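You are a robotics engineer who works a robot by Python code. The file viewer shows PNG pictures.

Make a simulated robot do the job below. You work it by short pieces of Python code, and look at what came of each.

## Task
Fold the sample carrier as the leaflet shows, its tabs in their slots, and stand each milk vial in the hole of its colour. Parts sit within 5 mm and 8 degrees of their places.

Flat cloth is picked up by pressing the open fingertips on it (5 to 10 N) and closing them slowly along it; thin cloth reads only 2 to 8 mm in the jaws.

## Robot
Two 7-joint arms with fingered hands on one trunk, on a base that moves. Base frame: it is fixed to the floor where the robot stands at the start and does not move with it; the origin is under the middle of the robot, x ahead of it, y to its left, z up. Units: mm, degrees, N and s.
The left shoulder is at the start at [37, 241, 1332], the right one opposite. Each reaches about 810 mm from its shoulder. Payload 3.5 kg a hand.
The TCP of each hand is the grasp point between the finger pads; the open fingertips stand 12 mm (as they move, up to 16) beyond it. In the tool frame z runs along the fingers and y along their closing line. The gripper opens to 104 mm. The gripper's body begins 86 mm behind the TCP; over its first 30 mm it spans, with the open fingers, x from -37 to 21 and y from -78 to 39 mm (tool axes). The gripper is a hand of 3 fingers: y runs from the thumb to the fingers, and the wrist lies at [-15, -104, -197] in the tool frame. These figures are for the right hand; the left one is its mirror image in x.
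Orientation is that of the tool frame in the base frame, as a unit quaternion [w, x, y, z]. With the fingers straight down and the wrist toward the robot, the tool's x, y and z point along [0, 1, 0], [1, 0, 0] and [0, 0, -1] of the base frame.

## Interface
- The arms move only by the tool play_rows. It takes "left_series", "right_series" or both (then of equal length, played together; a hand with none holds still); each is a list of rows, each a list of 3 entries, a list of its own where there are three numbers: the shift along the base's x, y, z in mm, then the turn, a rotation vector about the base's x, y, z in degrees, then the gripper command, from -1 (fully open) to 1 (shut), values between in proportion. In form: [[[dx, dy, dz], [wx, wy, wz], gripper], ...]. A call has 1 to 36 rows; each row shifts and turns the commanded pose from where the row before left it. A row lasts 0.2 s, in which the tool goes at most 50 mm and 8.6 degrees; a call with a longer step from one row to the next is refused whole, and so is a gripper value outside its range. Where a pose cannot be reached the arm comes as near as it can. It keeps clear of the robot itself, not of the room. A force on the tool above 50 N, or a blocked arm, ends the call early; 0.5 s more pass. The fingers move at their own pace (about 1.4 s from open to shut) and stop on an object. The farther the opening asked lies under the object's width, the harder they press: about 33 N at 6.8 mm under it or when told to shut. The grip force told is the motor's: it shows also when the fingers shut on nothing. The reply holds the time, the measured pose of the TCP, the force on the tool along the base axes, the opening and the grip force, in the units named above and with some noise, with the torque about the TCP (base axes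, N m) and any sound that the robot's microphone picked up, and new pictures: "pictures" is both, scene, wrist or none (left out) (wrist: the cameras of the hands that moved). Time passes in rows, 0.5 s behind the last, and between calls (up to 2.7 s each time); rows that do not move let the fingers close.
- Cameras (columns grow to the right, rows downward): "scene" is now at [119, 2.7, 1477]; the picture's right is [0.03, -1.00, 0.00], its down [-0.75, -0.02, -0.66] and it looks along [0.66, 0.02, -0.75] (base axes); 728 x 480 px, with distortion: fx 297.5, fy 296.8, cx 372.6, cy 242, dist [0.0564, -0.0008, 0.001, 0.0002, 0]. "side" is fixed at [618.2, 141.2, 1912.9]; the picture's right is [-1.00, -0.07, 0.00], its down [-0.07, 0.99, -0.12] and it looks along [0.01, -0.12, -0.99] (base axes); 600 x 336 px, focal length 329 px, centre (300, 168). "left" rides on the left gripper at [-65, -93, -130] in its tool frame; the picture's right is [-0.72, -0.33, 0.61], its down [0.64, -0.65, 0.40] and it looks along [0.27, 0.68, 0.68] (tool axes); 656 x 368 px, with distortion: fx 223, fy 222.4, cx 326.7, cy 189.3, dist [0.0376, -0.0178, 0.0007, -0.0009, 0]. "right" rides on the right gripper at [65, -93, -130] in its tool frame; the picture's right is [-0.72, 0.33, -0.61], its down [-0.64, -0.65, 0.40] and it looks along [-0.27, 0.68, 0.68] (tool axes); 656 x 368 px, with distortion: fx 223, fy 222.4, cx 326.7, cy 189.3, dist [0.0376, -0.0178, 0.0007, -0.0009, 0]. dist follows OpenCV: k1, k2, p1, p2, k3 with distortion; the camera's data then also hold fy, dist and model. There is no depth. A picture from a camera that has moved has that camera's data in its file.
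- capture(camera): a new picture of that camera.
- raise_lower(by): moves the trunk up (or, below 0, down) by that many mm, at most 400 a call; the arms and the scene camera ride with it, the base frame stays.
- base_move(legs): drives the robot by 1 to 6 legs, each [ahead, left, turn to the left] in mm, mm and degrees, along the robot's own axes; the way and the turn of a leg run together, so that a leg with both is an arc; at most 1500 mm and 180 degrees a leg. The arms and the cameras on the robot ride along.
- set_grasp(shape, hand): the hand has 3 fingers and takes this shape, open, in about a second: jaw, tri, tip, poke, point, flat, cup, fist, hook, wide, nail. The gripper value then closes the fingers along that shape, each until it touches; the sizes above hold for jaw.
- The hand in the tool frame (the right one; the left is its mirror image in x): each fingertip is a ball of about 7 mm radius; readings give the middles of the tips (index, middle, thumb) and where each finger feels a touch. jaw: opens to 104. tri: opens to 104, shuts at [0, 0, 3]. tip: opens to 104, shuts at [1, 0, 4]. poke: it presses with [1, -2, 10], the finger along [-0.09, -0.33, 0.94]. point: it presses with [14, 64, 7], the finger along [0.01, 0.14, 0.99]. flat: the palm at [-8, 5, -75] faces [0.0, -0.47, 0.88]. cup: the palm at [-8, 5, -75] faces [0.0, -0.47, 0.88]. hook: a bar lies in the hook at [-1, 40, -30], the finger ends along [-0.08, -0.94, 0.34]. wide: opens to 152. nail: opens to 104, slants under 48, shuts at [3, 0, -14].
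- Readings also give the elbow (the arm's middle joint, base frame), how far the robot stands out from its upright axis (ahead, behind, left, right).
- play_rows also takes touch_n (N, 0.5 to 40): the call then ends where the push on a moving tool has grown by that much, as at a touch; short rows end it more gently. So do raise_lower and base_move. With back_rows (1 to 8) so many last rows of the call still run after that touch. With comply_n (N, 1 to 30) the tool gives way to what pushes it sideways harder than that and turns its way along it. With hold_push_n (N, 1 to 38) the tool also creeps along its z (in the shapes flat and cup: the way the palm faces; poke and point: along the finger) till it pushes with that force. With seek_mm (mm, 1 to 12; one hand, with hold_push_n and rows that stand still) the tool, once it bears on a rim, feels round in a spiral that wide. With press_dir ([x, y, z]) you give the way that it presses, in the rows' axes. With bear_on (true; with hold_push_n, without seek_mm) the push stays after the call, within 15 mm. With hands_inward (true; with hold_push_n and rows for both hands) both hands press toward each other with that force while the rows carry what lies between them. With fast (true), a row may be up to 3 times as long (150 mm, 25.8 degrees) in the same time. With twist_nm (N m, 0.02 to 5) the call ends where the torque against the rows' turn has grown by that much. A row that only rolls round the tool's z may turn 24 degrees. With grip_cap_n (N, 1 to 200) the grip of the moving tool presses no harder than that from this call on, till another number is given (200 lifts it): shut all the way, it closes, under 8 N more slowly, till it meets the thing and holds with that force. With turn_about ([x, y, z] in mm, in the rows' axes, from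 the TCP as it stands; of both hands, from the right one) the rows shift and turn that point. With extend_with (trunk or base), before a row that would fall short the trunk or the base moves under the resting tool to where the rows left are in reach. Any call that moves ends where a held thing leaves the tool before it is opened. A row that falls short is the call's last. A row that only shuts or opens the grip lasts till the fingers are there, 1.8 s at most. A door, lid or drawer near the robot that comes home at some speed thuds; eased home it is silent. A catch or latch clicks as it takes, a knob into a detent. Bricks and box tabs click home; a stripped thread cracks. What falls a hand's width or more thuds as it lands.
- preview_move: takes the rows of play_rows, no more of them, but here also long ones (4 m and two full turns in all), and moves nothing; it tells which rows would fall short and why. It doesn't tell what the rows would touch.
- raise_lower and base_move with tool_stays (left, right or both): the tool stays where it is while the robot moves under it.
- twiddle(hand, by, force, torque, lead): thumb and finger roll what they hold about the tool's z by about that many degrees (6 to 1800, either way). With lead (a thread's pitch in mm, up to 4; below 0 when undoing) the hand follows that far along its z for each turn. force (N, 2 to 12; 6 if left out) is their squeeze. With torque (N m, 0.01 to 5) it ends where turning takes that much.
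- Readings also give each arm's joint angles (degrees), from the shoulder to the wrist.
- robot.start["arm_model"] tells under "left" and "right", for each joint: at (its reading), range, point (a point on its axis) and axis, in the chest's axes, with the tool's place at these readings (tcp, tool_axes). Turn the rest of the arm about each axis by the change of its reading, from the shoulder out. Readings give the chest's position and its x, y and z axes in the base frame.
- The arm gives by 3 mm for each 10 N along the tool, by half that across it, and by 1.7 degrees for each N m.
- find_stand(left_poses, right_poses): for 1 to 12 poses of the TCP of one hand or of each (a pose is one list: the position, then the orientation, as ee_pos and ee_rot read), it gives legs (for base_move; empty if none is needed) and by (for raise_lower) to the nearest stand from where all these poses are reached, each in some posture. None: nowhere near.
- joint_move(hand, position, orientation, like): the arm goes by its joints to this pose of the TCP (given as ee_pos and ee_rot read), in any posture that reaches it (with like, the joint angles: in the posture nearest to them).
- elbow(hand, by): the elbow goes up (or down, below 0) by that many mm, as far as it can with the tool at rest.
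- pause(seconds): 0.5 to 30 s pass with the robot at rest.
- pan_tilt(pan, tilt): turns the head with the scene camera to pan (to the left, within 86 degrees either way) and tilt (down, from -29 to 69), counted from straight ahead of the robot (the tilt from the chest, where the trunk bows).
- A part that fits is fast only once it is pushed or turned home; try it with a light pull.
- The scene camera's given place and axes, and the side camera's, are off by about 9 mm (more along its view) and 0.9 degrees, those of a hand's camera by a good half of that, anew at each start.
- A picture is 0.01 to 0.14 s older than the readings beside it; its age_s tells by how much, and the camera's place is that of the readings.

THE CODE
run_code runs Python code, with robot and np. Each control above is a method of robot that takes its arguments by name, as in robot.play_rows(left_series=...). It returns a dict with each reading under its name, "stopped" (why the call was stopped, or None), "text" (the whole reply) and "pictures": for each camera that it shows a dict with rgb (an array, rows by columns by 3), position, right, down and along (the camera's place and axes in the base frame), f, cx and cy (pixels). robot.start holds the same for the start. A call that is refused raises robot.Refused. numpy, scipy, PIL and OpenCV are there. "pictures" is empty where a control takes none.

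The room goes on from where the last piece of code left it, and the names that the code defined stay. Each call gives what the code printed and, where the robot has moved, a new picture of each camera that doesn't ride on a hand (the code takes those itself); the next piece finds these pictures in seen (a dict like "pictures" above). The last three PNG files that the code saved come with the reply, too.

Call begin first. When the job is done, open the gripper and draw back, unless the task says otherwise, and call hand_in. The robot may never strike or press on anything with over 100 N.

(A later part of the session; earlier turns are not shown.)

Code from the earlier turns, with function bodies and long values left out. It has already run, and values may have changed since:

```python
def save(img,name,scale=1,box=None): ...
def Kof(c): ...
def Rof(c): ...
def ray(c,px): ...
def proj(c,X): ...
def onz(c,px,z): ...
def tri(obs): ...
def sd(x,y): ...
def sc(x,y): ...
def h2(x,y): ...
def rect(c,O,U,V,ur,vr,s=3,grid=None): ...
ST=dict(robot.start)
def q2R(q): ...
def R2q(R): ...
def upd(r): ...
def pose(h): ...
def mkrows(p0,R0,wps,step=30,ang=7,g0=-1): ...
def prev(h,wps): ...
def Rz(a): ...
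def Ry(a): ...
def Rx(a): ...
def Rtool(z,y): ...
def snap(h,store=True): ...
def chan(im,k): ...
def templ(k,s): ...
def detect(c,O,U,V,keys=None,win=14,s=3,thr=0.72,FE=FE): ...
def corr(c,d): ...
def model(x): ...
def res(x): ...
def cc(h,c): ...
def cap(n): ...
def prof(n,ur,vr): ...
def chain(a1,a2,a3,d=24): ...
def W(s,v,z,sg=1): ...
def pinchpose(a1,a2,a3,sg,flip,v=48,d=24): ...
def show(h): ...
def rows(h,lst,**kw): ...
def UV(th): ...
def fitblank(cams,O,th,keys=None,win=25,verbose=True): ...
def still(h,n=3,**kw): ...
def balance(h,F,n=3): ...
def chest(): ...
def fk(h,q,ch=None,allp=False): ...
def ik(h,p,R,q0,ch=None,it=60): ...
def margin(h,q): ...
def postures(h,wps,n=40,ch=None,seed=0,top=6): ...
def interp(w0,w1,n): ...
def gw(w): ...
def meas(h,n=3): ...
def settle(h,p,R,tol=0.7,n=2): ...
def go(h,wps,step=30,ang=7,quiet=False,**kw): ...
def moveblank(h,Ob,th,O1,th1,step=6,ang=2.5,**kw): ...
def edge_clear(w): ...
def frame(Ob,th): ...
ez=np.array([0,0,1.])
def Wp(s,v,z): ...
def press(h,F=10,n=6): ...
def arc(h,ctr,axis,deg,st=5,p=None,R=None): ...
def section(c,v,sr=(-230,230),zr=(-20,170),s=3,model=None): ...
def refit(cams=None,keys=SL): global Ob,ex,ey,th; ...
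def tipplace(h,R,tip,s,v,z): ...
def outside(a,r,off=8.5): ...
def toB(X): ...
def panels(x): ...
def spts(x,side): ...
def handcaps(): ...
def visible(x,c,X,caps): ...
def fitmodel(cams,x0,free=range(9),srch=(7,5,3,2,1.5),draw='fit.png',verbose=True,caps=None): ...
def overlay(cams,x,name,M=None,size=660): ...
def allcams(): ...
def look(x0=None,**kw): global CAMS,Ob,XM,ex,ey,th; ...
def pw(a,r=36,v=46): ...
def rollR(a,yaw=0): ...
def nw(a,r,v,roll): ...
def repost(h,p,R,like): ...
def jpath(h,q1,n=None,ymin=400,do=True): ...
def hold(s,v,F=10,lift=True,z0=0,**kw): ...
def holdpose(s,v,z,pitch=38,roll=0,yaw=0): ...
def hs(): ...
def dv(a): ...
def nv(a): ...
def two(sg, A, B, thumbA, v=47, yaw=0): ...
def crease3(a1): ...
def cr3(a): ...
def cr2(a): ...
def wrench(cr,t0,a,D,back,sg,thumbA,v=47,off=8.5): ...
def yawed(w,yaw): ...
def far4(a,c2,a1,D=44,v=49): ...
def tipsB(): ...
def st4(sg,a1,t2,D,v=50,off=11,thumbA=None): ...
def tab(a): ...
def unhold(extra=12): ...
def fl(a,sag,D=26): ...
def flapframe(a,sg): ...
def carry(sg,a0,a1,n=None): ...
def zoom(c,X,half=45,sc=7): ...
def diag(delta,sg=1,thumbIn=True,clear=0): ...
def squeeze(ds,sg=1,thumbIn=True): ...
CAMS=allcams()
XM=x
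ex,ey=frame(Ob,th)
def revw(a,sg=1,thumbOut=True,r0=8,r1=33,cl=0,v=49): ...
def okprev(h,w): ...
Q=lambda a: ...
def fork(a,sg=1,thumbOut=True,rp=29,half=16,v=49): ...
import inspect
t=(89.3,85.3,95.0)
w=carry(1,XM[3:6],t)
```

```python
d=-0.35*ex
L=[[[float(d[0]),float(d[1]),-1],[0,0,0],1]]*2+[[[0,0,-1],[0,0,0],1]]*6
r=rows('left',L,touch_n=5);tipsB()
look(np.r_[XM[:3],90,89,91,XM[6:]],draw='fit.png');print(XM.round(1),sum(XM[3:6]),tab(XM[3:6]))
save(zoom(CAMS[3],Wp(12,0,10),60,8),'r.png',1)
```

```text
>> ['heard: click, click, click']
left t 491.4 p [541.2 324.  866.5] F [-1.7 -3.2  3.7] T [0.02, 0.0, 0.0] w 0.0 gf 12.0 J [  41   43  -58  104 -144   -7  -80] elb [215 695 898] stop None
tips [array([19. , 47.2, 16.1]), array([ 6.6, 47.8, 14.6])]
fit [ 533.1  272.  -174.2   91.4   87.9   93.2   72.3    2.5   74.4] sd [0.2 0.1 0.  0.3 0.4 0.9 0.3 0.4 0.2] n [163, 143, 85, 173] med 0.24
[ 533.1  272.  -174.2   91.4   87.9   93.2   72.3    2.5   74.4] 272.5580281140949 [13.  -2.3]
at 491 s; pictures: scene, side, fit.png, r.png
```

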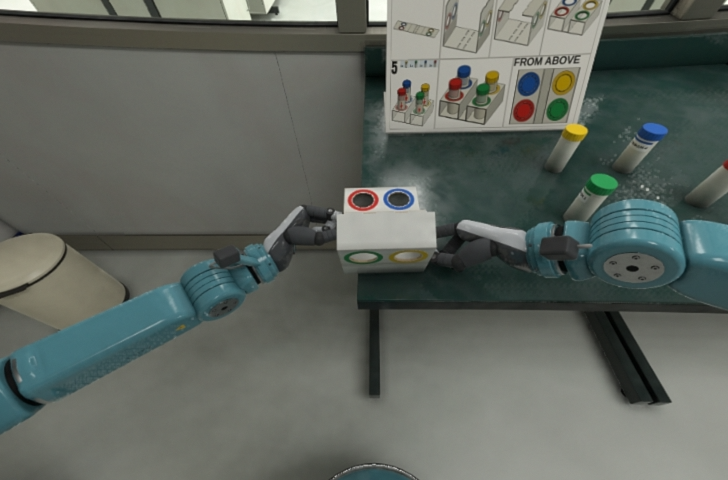

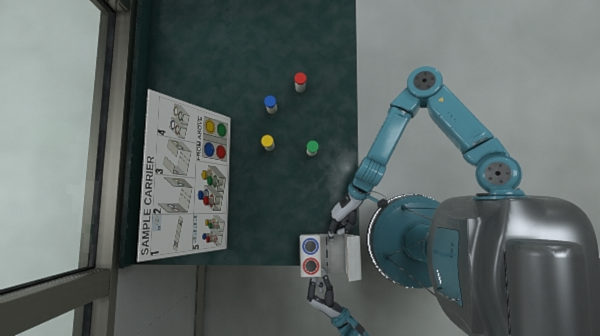

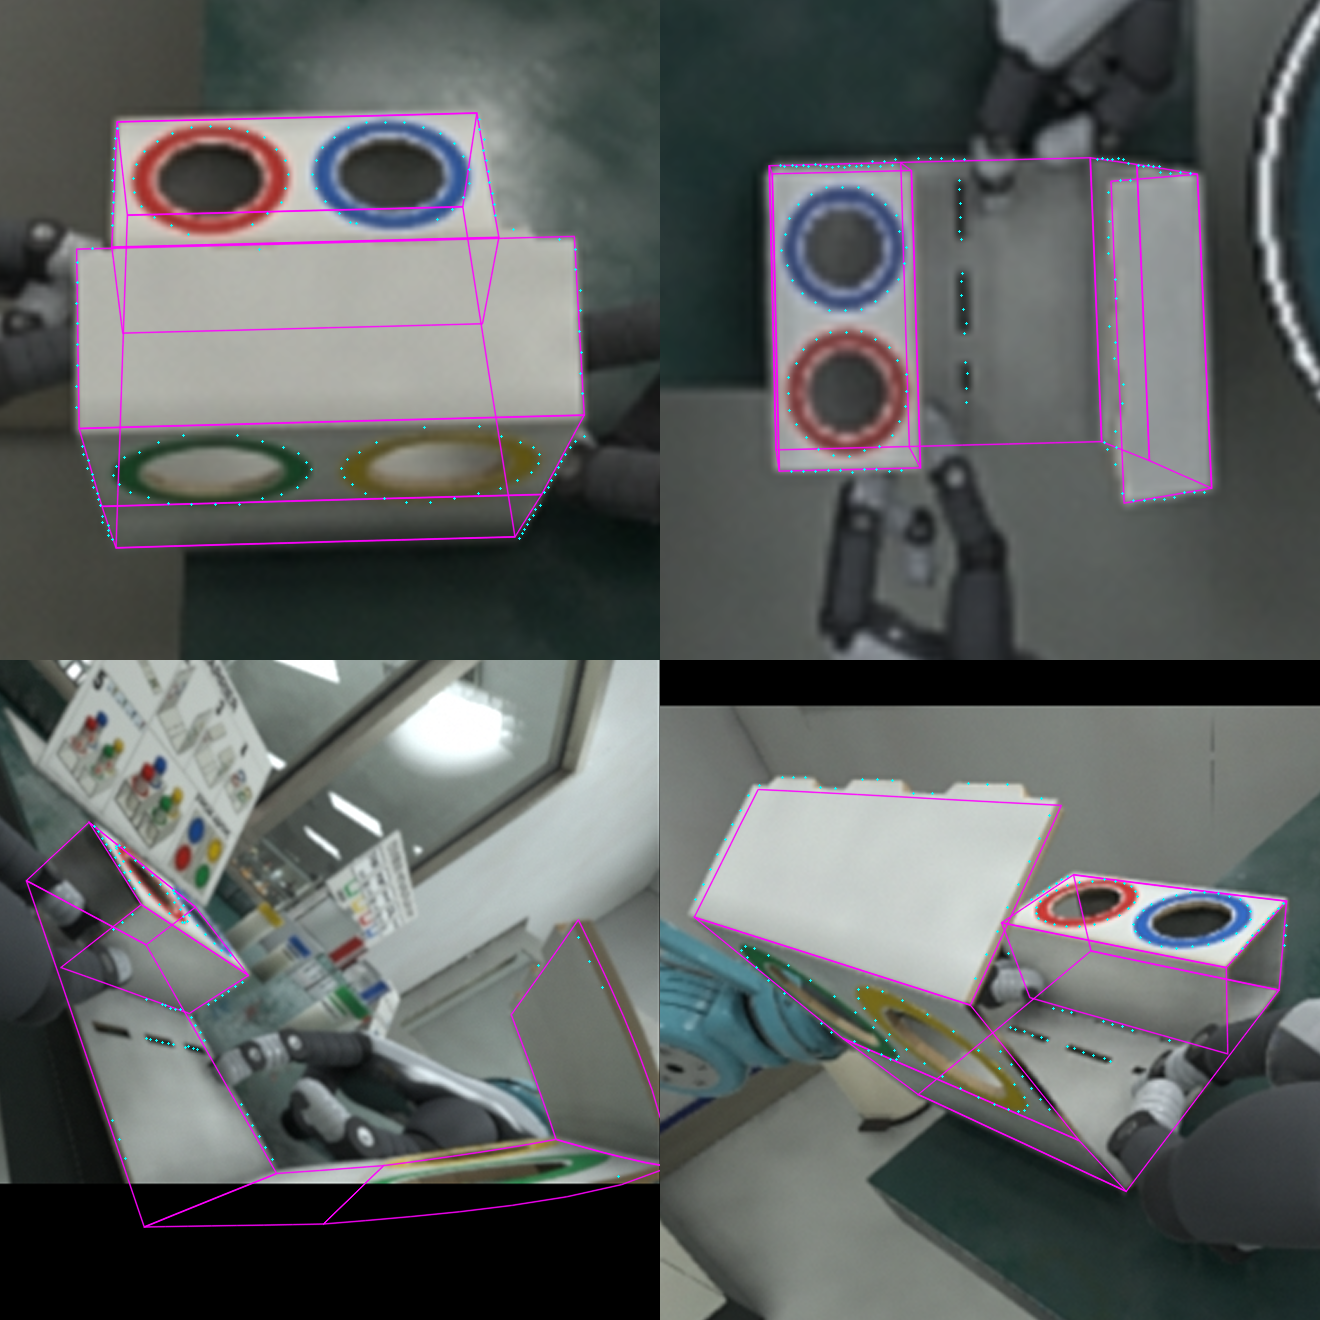

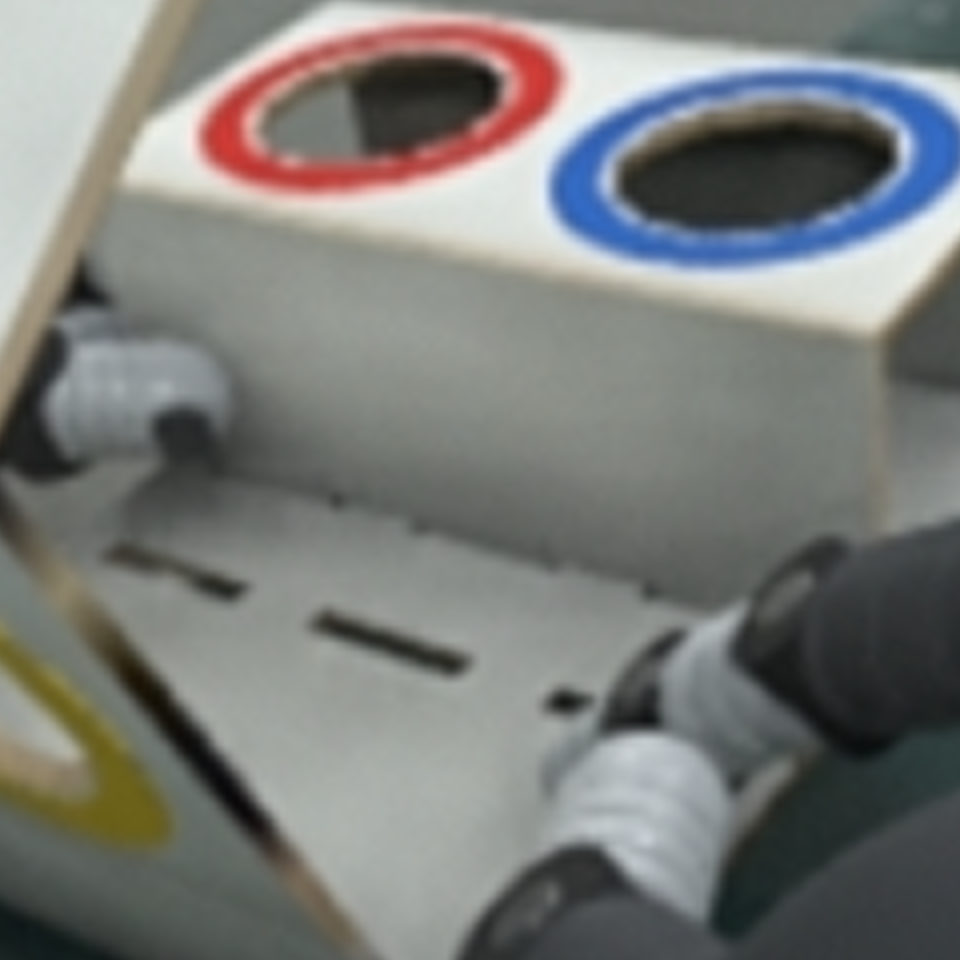

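```python
rows('left',[[[0,0,0],[0,0,0],1]]*5,hold_push_n=6,press_dir=[0,0,-1]);tipsB()
p,R=pose('left')
go('left',[(p+[0,0,0.8],R,1)],quiet=True)
rows('left',[[[0,0,0],[0,0,0],gw(14)]]*3);tipsB()
p,R=pose('left')
go('left',[(p+40*ey+[0,0,3],R)],step=8,touch_n=6);tipsB()
look(draw='fit.png');print(XM.round(1),sum(XM[3:6]),tab(XM[3:6]))
```

```text
left t 492.9 p [541.5 323.1 866. ] F [-1.7 -1.9  5.5] T [-0.04, -0.01, 0.01] w 0.0 gf 12.3 J [  41   43  -58  103 -144   -7  -80] elb [216 695 899] stop None
tips [array([18.9, 46.2, 15.7]), array([ 6.5, 46.8, 14. ])]
left t 496.1 p [542.1 323.2 865.5] F [0.2 0.3 0.5] T [0.0, 0.02, 0.0] w 13.8 gf 0.0 J [  41   43  -58  104 -144   -7  -80] elb [214 698 899] stop None
tips [array([28. , 45.6, 12.9]), array([-1.1, 46.6, 12.1])]
left t 498.3 p [536.3 363.9 865.8] F [-0.7 -0.3  0. ] T [-0.01, 0.02, 0.02] w 13.8 gf 0.1 J [  43   51  -62  104 -143  -13  -76] elb [208 723 929] stop None
tips [array([26.3, 86.7, 13.2]), array([-2.8, 87.7, 12.4])]
fit [ 532.8  271.8 -174.3   91.8   88.1   91.6   72.6    2.3   74.3] sd [0.2 0.1 0.  0.3 0.4 0.9 0.2 0.4 0.2] n [164, 153, 86, 188] med 0.25
[ 532.8  271.8 -174.3   91.8   88.1   91.6   72.6    2.3   74.3] 271.5307912405686 [11.8 -2.9]
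at 498 s; pictures: scene, side, fit.png
```

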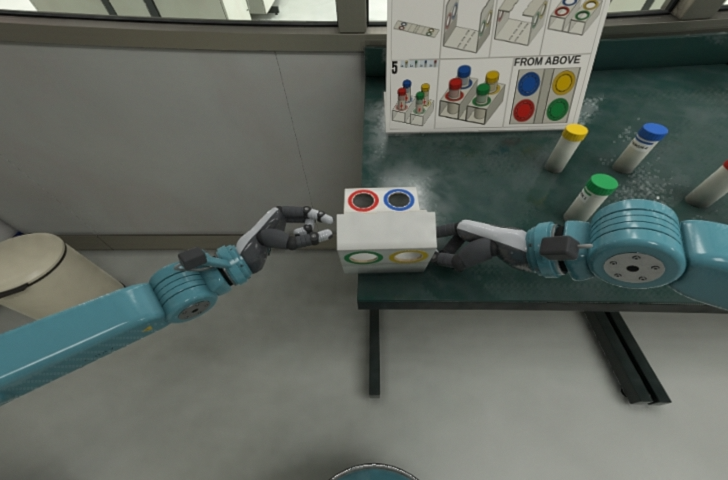

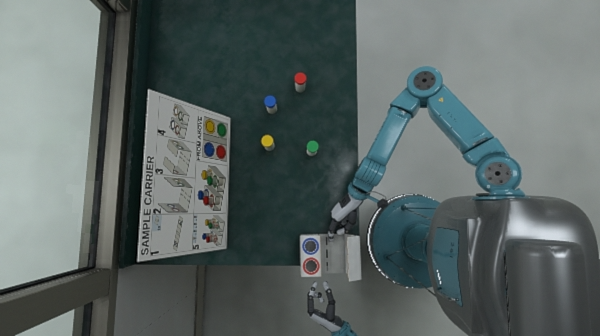

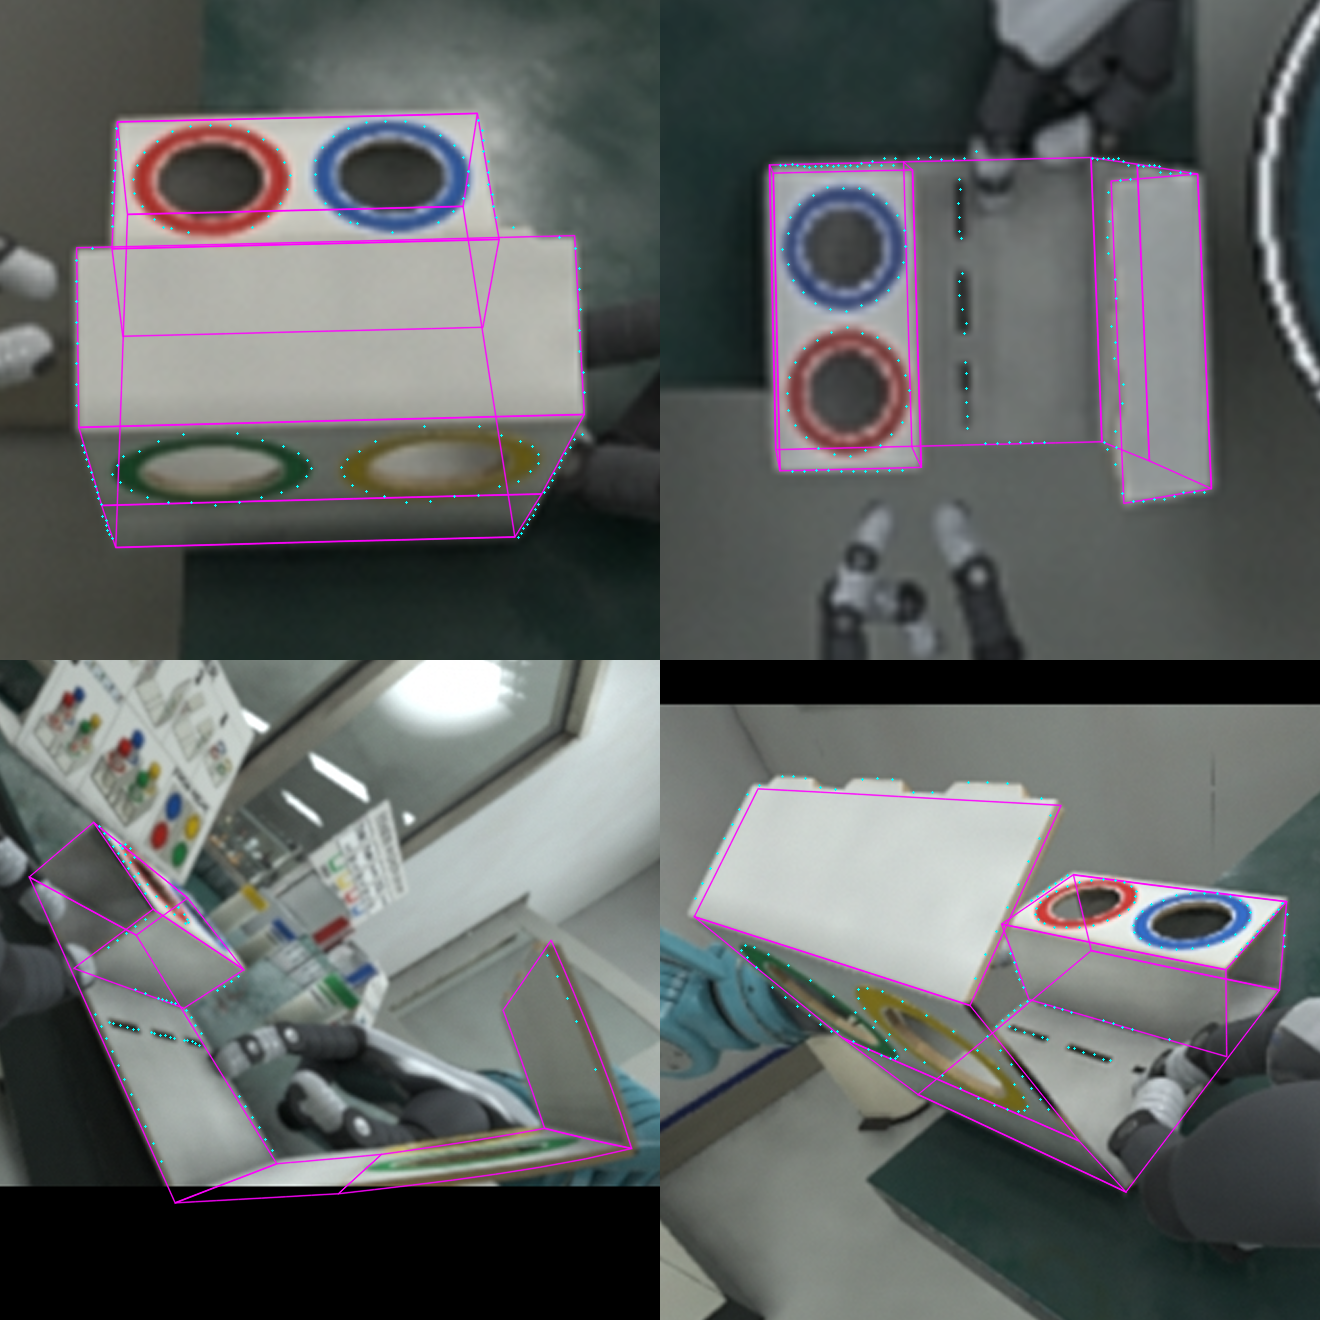

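```python
p,R=pose('right');print([toB(p+R@np.array(t)).round(1) for t in ST['right_fingertips']],'wrist',(p+R@[-15,-104,-197]).round())
unhold()
p,R=pose('left')
w=[(p+60*ey+[0,0,60],R)];assert okprev('left',w);go('left',w,step=20)
for t2 in (75,90,105,120,135,150):
    w,rp=st4(-1,73,t2,42)
    y=w[1][:,1];print(t2,toB(w[0]).round(),round(np.degrees(np.arctan2(y@ez,y@ex))),round(rp,1),w[2],tab((73,t2-73,74)))
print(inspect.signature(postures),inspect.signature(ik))
```

```text
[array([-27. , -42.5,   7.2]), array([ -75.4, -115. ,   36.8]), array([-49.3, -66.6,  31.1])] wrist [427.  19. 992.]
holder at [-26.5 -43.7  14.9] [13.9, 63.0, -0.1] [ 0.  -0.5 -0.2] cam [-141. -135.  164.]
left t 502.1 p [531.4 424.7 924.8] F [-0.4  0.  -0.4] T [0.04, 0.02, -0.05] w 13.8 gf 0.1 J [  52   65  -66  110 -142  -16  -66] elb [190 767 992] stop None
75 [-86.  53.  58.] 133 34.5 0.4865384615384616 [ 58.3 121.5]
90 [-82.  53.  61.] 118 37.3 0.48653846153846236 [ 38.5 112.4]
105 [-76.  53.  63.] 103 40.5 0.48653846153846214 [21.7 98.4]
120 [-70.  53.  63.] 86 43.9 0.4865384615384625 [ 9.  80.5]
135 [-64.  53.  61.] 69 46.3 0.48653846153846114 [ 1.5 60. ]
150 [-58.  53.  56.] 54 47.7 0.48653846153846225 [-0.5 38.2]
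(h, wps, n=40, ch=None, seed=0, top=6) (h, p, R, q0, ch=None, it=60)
at 502 s; pictures: scene, side
```

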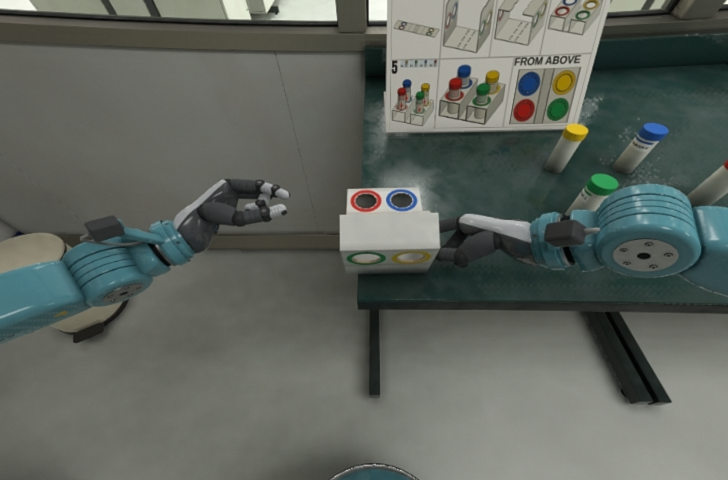

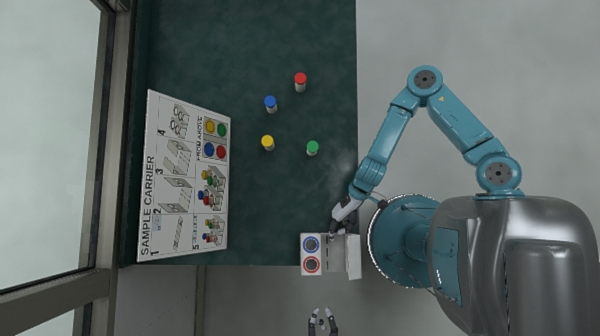

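```python
look(np.r_[XM[0],XM[1]-4,XM[2:]],draw='fit.png');print(XM.round(1));hs()
W=[st4(-1,73,t2,40)[0][:2] for t2 in (75,90,105,120,135,150)]
F1=[yawed(fork(a,-1,False,v=52),y_) for a,y_ in (((75,55,74),0),((82,70,85),0),((90,90,90),0))]
for w in F1:
    y=w[1][:,1];print(toB(w[0]).round(),round(np.degrees(np.arctan2(y@ez,y@ex))))
print(postures('left',W+F1))
F2=[yawed(fork(a,-1,True,v=52),y_) for a,y_ in (((75,55,74),0),((82,70,85),0),((90,90,90),0))]
print(postures('left',F2))
```

```text
89.51,   81.15,   89.93,   31.59]), array([ 100.3 ,   29.6 , -146.75,   99.76,   95.47,   78.07,   48.47]), array([ 103.5 ,   33.16, -147.  ,  109.46,  108.03,   60.91,   64.83])]), (np.float64(0.0), [array([ 101.12,   23.96, -144.6 ,   81.1 ,   45.59,   96.81,  -19.31]), array([  99.05,   24.18, -144.83,   82.24,   52.63,   98.26,   -9.35]), array([  97.55,   24.94, -145.2 ,   85.12,   60.38,   97.94,    0.98]), array([  96.84,   26.24, -145.75,   89.79,   68.68,   95.74,   11.32]), array([  96.92,   27.82, -146.41,   95.41,   76.85,   92.07,   20.86]), array([  97.5 ,   29.29, -147.  ,  100.59,   84.05,   87.8 ,   28.92]), array([  99.13,   26.97, -144.95,   89.51,   81.15,   89.93,   31.59]), array([ 100.3 ,   29.6 , -146.76,   99.76,   95.47,   78.07,   48.47]), array([ 103.5 ,   33.16, -147.  ,  109.46,  108.03,   60.91,   64.83])]), (np.float64(0.0), [array([ 32.15,   5.44,  -8.18,  81.09, -53.08, 102.56,  56.44]), array([ 29.01,   5.06,  -7.65,  82.23, -49.97,  96.17,  67.28]), array([ 24.98,   4.99,  -7.36,  85.11, -47.84,  87.71,  79.1 ]), array([ 20.28,   5.5 ,  -7.59,  89.78, -47.06,  77.08,  92.11]), array([ 15.71,   6.96,  -8.65,  95.4 , -47.85,  65.25, 105.75]), array([ 12.25,   9.52, -10.62, 100.57, -49.78,  53.97, 118.88]), array([ 23.35,   7.12,  -8.96,  89.51, -48.2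 ,  62.24, 111.23]), array([ 17.35,  15.82, -16.55,  99.73, -53.93,  37.59, 142.75]), array([ 29.56,  41.47, -46.79, 109.47, -41.93,   4.18, 172.  ])]), (np.float64(0.0), [array([  32.21,   -7.94,    8.64,   81.08,  113.46, -115.  , -115.92]), array([  29.28,   -9.1 ,    9.84,   82.23,  115.34, -109.04, -104.29]), array([  25.44,  -10.36,   10.76,   85.11,  115.88, -101.46,  -91.63]), array([ 20.81, -11.59,  11.12,  89.78, 114.6 , -92.42, -77.65]), array([ 16.05, -12.37,  10.68,  95.41, 111.27, -83.  , -62.92]), array([ 12.06, -12.4 ,   9.6 , 100.57, 106.5 , -74.81, -48.75]), array([ 23.66, -10.93,  10.89,  89.51, 109.78, -78.99, -58.26]), array([ 15.26,  -8.78,   6.77,  99.73,  96.77, -62.43, -24.67]), array([ 10.26,  -3.29,   1.07, 109.49,  74.54, -55.48,  20.65])]), (np.float64(0.0), [array([  37.91,   21.34,  -30.79,   81.1 ,  145.64,  -89.97, -136.72]), array([  34.97,   21.72,  -30.91,   82.22,  150.7 ,  -84.01, -127.31]), array([  31.33,   22.74,  -31.12,   85.1 ,  155.48,  -75.71, -117.36]), array([  27.26,   24.55,  -31.58,   89.78,  159.89,  -64.95, -107.  ]), array([ 23.52,  27.04, -32.42,  95.4 , 163.71, -52.85, -96.97]), array([ 20.07,  28.58, -31.97, 100.58, 164.  , -41.82, -85.94]), array([ 30.02,  24.68, -31.34,  89.51, 162.15, -51.15, -88.93]), array([ 25.36,  30.98, -35.37,  99.73, 164.  , -26.95, -65.16]), array([ 31.28,  42.62, -49.28, 109.46, 164.  ,  -3.28, -32.83])]), (np.float64(0.0), [array([  32.21,   -7.95,    8.65,   81.08,  113.45, -115.  , -115.92]), array([  29.28,   -9.1 ,    9.85,   82.23,  115.34, -109.04, -104.29]), array([  25.44,  -10.37,   10.76,   85.11,  115.88, -101.46,  -91.63]), array([ 20.81, -11.59,  11.12,  89.78, 114.59, -92.42, -77.65]), array([ 16.05, -12.37,  10.69,  95.41, 111.26, -83.01, -62.92]), array([ 12.06, -12.41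,   9.6 , 100.57, 106.49, -74.82, -48.75]), array([ 23.66, -10.93,  10.89,  89.51, 109.78, -78.99, -58.26]), array([ 15.26,  -8.79,   6.78,  99.73,  96.76, -62.44, -24.67]), array([ 10.26,  -3.3 ,   1.08, 109.49,  74.54, -55.49,  20.64])]), (np.float64(0.0), [array([  32.21,   -7.94,    8.64,   81.08,  113.46, -115.  , -115.92]), array([  29.28,   -9.1 ,    9.84,   82.23,  115.35, -109.04, -104.29]), array([  25.44,  -10.36,   10.75,   85.11,  115.89, -101.45,  -91.63]), array([ 20.81, -11.58,  11.11,  89.78, 114.6 , -92.41, -77.65]), array([ 16.05, -12.36,  10.68,  95.41, 111.27, -83.  , -62.92]), array([ 12.06, -12.4 ,   9.6 , 100.57, 106.5 , -74.81, -48.75]), array([ 23.66, -10.92,  10.89,  89.51, 109.79, -78.98, -58.27]), array([ 15.26,  -8.77,   6.77,  99.73,  96.77, -62.42, -24.67]), array([ 10.26,  -3.28,   1.06, 109.49,  74.55, -55.47,  20.65])])]
18 [ 79  45 -71  98 -57  64 -36] [ 311.  703. 1016.] -> [ 74  25 -77  54 -23  97 -16] [351. 615. 968.]
14 [ 67  39 -52  98 -68  74 -30] [304. 685. 969.] -> [ 66  22 -59  53 -37 101  -9] [340. 604. 942.]
14 [ 65  38 -50  98 -69  76 -30] [303. 681. 962.] -> [ 65  22 -57  53 -39 101  -8] [339. 601. 938.]
10 [ 58  33 -39  98 -77  84 -27] [299. 659. 933.] -> [ 61  18 -45  53 -48 105  -4] [333. 588. 923.]
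8 [ 56  30 -34  98 -79  88 -27] [297. 648. 921.] -> [ 60  17 -40  53 -52 107  -2] [331. 582. 917.]
6 [ 54  27 -30  98 -82  91 -26] [296. 636. 911.] -> [ 58  15 -35  53 -56 109  -1] [329. 575. 912.]
[(np.float64(18.38569211250777), [array([ 79.15,  44.51, -70.92,  98.31, -56.6 ,  64.23, -36.19]), array([ 77.78,  34.61, -73.88,  75.42, -38.82,  81.38, -28.52]), array([ 73.52,  24.83, -77.06,  53.52, -23.4 ,  96.61, -15.63])]), (np.float64(14.479651320185894), [array([ 66.52,  39.42, -52.38,  98.31, -67.78,  74.38, -30.48]), array([ 67.98,  30.75, -56.03,  75.41, -51.45,  88.34, -21.59]), array([ 66.29,  22.15, -59.23,  53.48, -37.06, 100.52,  -8.89])]), (np.float64(13.74643278319975), [array([ 64.83,  38.36, -49.73,  98.31, -69.4 ,  76.07, -29.79]), array([ 66.65,  29.93, -53.42,  75.41, -53.32,  89.55, -20.66]), array([ 65.29,  21.56, -56.57,  53.47, -39.12, 101.25,  -7.94])]), (np.float64(10.005373673743122), [array([ 58.16,  32.76, -38.5 ,  98.32, -76.5 ,  84.07, -27.29]), array([ 61.26,  25.59, -42.04,  75.41, -61.64,  95.4 , -16.93]), array([ 61.19,  18.38, -44.73,  53.45, -48.45, 104.99,  -3.95])]), (np.float64(8.253691765539457), [array([ 55.88,  30.12, -34.23,  98.32, -79.35,  87.51, -26.55]), array([ 59.35,  23.51, -37.53,  75.41, -65.05,  98.01, -15.61]), array([ 59.7 ,  16.82, -39.89,  53.45, -52.35, 106.75,  -2.45])]), (np.float64(6.434481921034603), [array([ 53.93,  27.41, -30.29,  98.32, -82.09,  90.9 , -26.  ]), array([ 57.69,  21.34, -33.23,  75.41, -68.36, 100.64, -14.46]), array([ 58.39,  15.18, -35.21,  53.44, -56.17, 108.57,  -1.08])]), (np.float64(4.142324261491723), [array([ 72.51,  42.38, -61.38,  98.31, 117.65, -69.12, 146.95]), array([ 72.65,  33.  , -64.77,  75.41, 134.75, -84.68, 155.14]), array([ 69.77,  23.74, -68.02,  53.49, 149.71, -98.39, 167.86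])]), (np.float64(2.9784871699908138), [array([ 127.93,   32.54, -141.88,   98.33,    8.11,   45.53,  -83.75]), array([ 115.45,   23.01, -143.52,   75.43,   18.32,   74.44,  -66.29]), array([  99.56,   15.44, -144.02,   53.38,   29.76,   98.29,  -44.03])]), (np.float64(1.0751843047682712), [array([ 128.91,   31.45, -143.69,   98.34,   10.71,   45.77,  -85.78]), array([ 116.23,   21.99, -145.53,   75.43,   20.31,   74.89,  -67.61]), array([ 100.06,   14.74, -145.92,   53.38,   31.38,   98.75,  -44.83])]), (np.float64(0.0), [array([  46.56,    6.08,   -6.63,   98.3 , -101.86,  115.  ,  -26.86]), array([ 52.15,   8.69, -12.76,  75.4 , -85.5 , 115.  , -10.96]), array([ 55.2 ,   9.17, -20.36,  53.37, -68.72, 115.  ,   2.54])]), (np.float64(0.0), [array([ 46.84,   8.14,  -8.62,  98.3 , -99.89, 112.85, -26.4 ]), array([ 52.15,   8.7 , -12.77,  75.4 , -85.49, 115.  , -10.96]), array([ 55.2 ,   9.17, -20.36,  53.37, -68.72, 115.  ,   2.54])]), (np.float64(0.0), [array([ 48.17,  14.46, -14.95,  98.32, -94.08, 105.96, -25.49]), array([ 52.56,  10.34, -15.16,  75.4 , -83.35, 113.23, -11.15]), array([ 55.2 ,   9.17, -20.37,  53.37, -68.72, 115.  ,   2.54])]), (np.float64(0.0), [array([ 47.52,  11.79, -12.22,  98.31, -96.51, 108.9 , -25.79]), array([ 52.15,   8.69, -12.76,  75.4 , -85.5 , 115.  , -10.96]), array([ 55.2 ,   9.17, -20.36,  53.37, -68.72, 115.  ,   2.54])]), (np.float64(0.0), [array([ 54.44,  28.14, -31.32,  98.3 ,  98.64, -90.02, 153.86]), array([ 58.11,  21.93, -34.36,  75.41, 112.52, -99.94, 165.25]), array([  65.13,   21.39,  -56.03,   53.37,  140.46, -101.46,  172.  ])]), (np.float64(0.0), [array([ 47.57,  11.98, -12.42,  98.3 , -96.33, 108.69, -25.77]), array([ 52.15,   8.69, -12.76,  75.4 , -85.5 , 115.  , -10.96]), array([ 55.2 ,   9.17, -20.36,  53.37, -68.72, 115.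  ,   2.54])])]
at 502 s; pictures: fit.png
```

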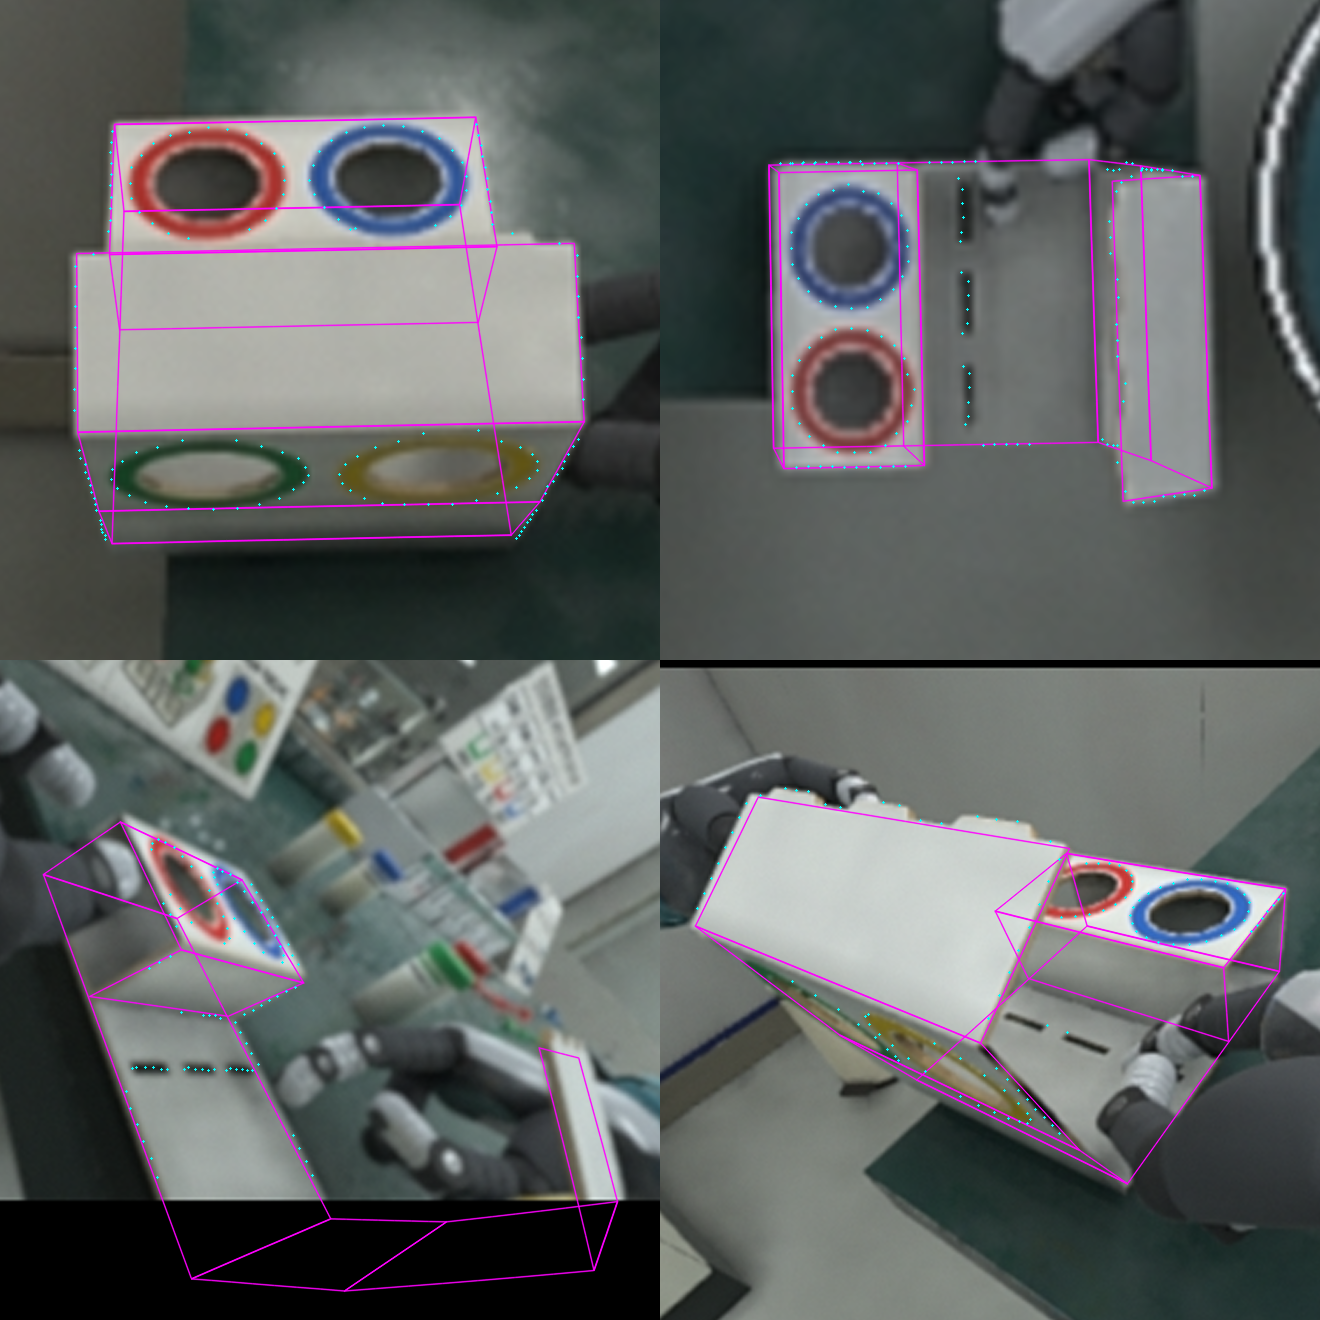

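```python
print(XM.round(1));look(draw='fit.png');print(XM.round(1),tab(XM[3:6]))
a=section(CAMS[2],60,(-120,100),(-20,130),5,[(1,XM[3:6]),(-1,XM[6:9])]);b=section(CAMS[3],-60,(-120,100),(-20,130),5,[(1,XM[3:6]),(-1,XM[6:9])])
save(np.vstack([a,b]),'sec.png',1)
W=[st4(-1,73,t2,40)[0][:2] for t2 in (75,90,105,120,135,150)]
F1=[yawed(fork(a,-1,False,v=52),y_) for a,y_ in (((75,55,74),0),((82,70,85),0),((90,90,90),0))]
_=postures('left',W);print();_=postures('left',F1);print();_=postures('left',W+F1)
```

```text
[ 535.   267.7 -174.7   95.2   85.9   96.8   69.     6.3   75.3]
fit [ 535.   267.7 -174.7   95.3   85.8   97.4   69.     6.3   75.3] sd [0.2 0.1 0.1 0.4 0.5 1.4 0.3 0.5 0.3] n [163, 146, 97, 113] med 0.24
[ 535.   267.7 -174.7   95.3   85.8   97.4   69.     6.3   75.3] [14.7 -3.8]
33 [ 53  34 -61  81 -11  82  25] [276. 658. 909.] -> [ 39  43 -63 101  26  44  61] [210. 691. 894.]
32 [ 51  33 -57  81 -14  83  27] [271. 653. 901.] -> [ 36  42 -58 101  22  43  64] [203. 687. 886.]
29 [ 43  27 -42  81 -25  86  36] [254. 629. 872.] -> [ 27  36 -44 101   3  41  79] [178. 663. 859.]
26 [ 39  23 -33  81 -32  89  42] [246. 609. 857.] -> [ 22  31 -36 101  -9  41  89] [163. 644. 843.]
22 [  89   34 -121   81   29   88   -7] [ 350.  660. 1025.] -> [  84   41 -125  101   70   71   33] [ 320.  690. 1008.]
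19 [ 34  14 -19  81 -44  96  50] [235. 568. 837.] -> [ 16  21 -22 101 -32  46 106] [141. 598. 818.]

35 [ 51  40 -69  89  26  53  59] [257. 680. 913.] -> [ 38  46 -59 109  62   7  73] [203. 705. 904.]
35 [  74   41 -102   89   52   65   42] [305. 688. 977.] -> [  72   50 -102  109   94   31   57] [273. 722. 986.]
35 [ 44  37 -58  89  15  51  67] [241. 669. 892.] -> [ 35  45 -55 109  44   4  90] [196. 699. 895.]
35 [ 37  32 -45  90   1  50  78] [223. 650. 867.] -> [ 33  44 -52 109  23   3 109] [192. 696. 890.]
26 [ 28  21 -26  89 -26  53  97] [198. 599. 831.] -> [ 31  43 -49 109 -15   3 146] [186. 691. 883.]
23 [ 25  13 -16  89 141 -58 -74] [190. 563. 818.] -> [ 30  42 -47 109 141  -4 -11] [182. 687. 878.]

33 [ 53  34 -61  81 -11  82  25] [276. 658. 909.] -> [ 36  45 -56 109  53   5  82] [198. 702. 898.]
32 [ 51  33 -57  81 -14  83  27] [271. 653. 901.] -> [ 35  45 -55 109  46   5  88] [196. 700. 895.]
29 [ 43  27 -42  81 -25  86  36] [254. 629. 872.] -> [ 33  44 -52 109  22   3 111] [191. 696. 889.]
26 [ 39  23 -33  81 -32  89  42] [246. 609. 857.] -> [ 32  43 -51 109   6   3 126] [189. 694. 887.]
21 [  89   34 -121   81   29   88   -7] [ 350.  660. 1025.] -> [  90   44 -126  109  101   45   60] [ 314.  706. 1034.]
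16 [ 34  14 -19  81 -44  96  50] [235. 568. 837.] -> [ 31  42 -49 109 -25   3 156] [185. 690. 881.]
at 502 s; pictures: fit.png, sec.png
```

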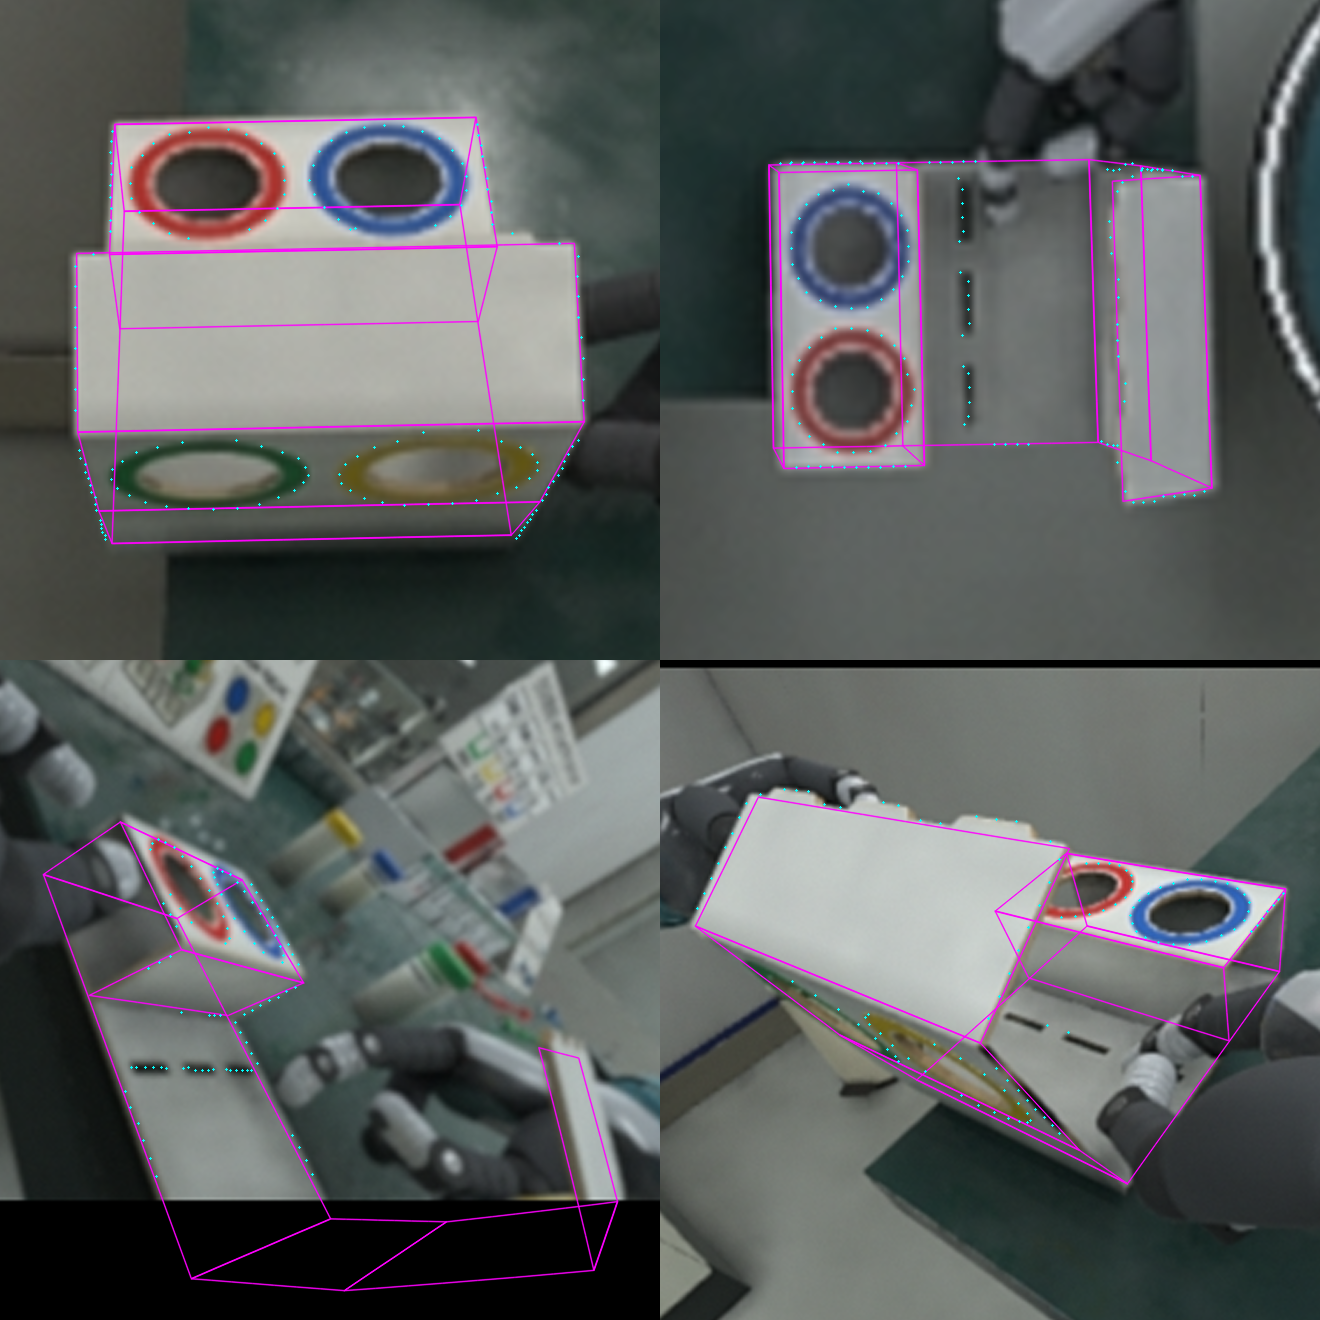

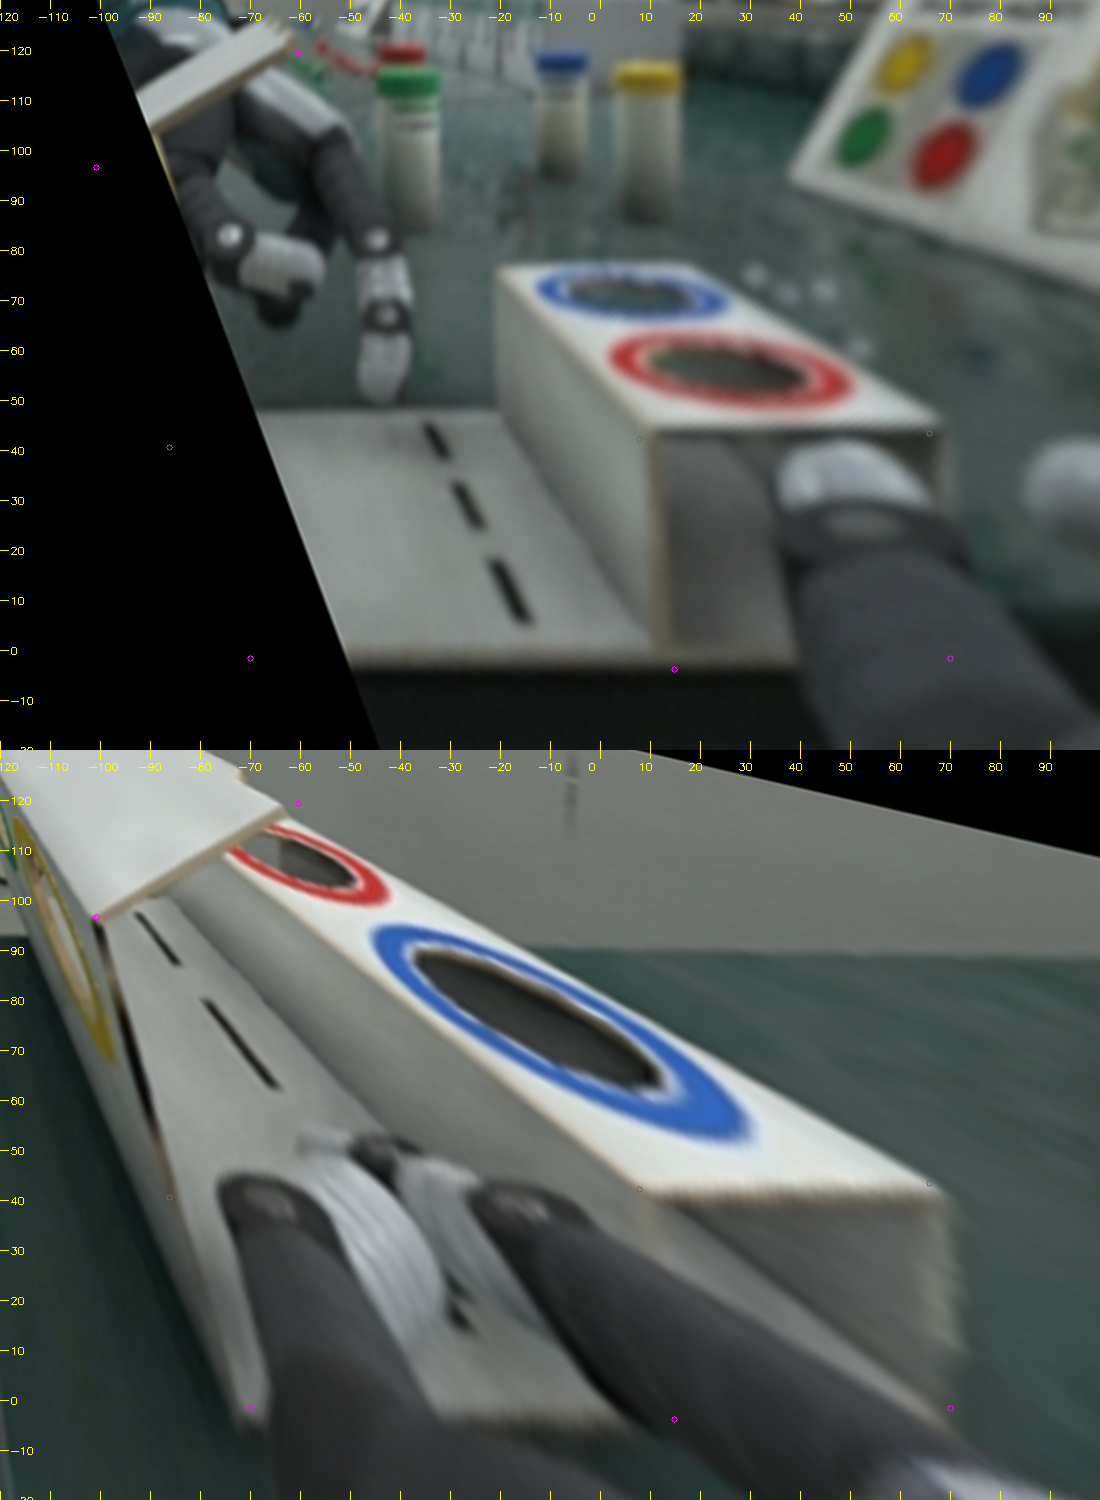

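```python
x0=np.array([533,267,-174.5,91.8,88.1,91.6,72.6,2.3,74.3])
look(x0,free=range(3),srch=(8,6,4,3,2));print(XM.round(1))
look(srch=(3,2,1.5),draw='fit.png');print(XM.round(1),tab(XM[3:6]))
```

```text
fit [ 532.3  267.5 -174.7   91.8   88.1   91.6   72.6    2.3   74.3] sd [0.1 0.1 0.1] n [164, 151, 93, 116] med 0.29
[ 532.3  267.5 -174.7   91.8   88.1   91.6   72.6    2.3   74.3]
fit [ 535.   267.7 -174.7   95.3   85.9   97.1   69.     6.2   75.3] sd [0.2 0.1 0.1 0.4 0.5 1.4 0.3 0.5 0.3] n [163, 147, 97, 112] med 0.24
[ 535.   267.7 -174.7   95.3   85.9   97.1   69.     6.2   75.3] [14.6 -3.9]
at 502 s; pictures: fit.png
```

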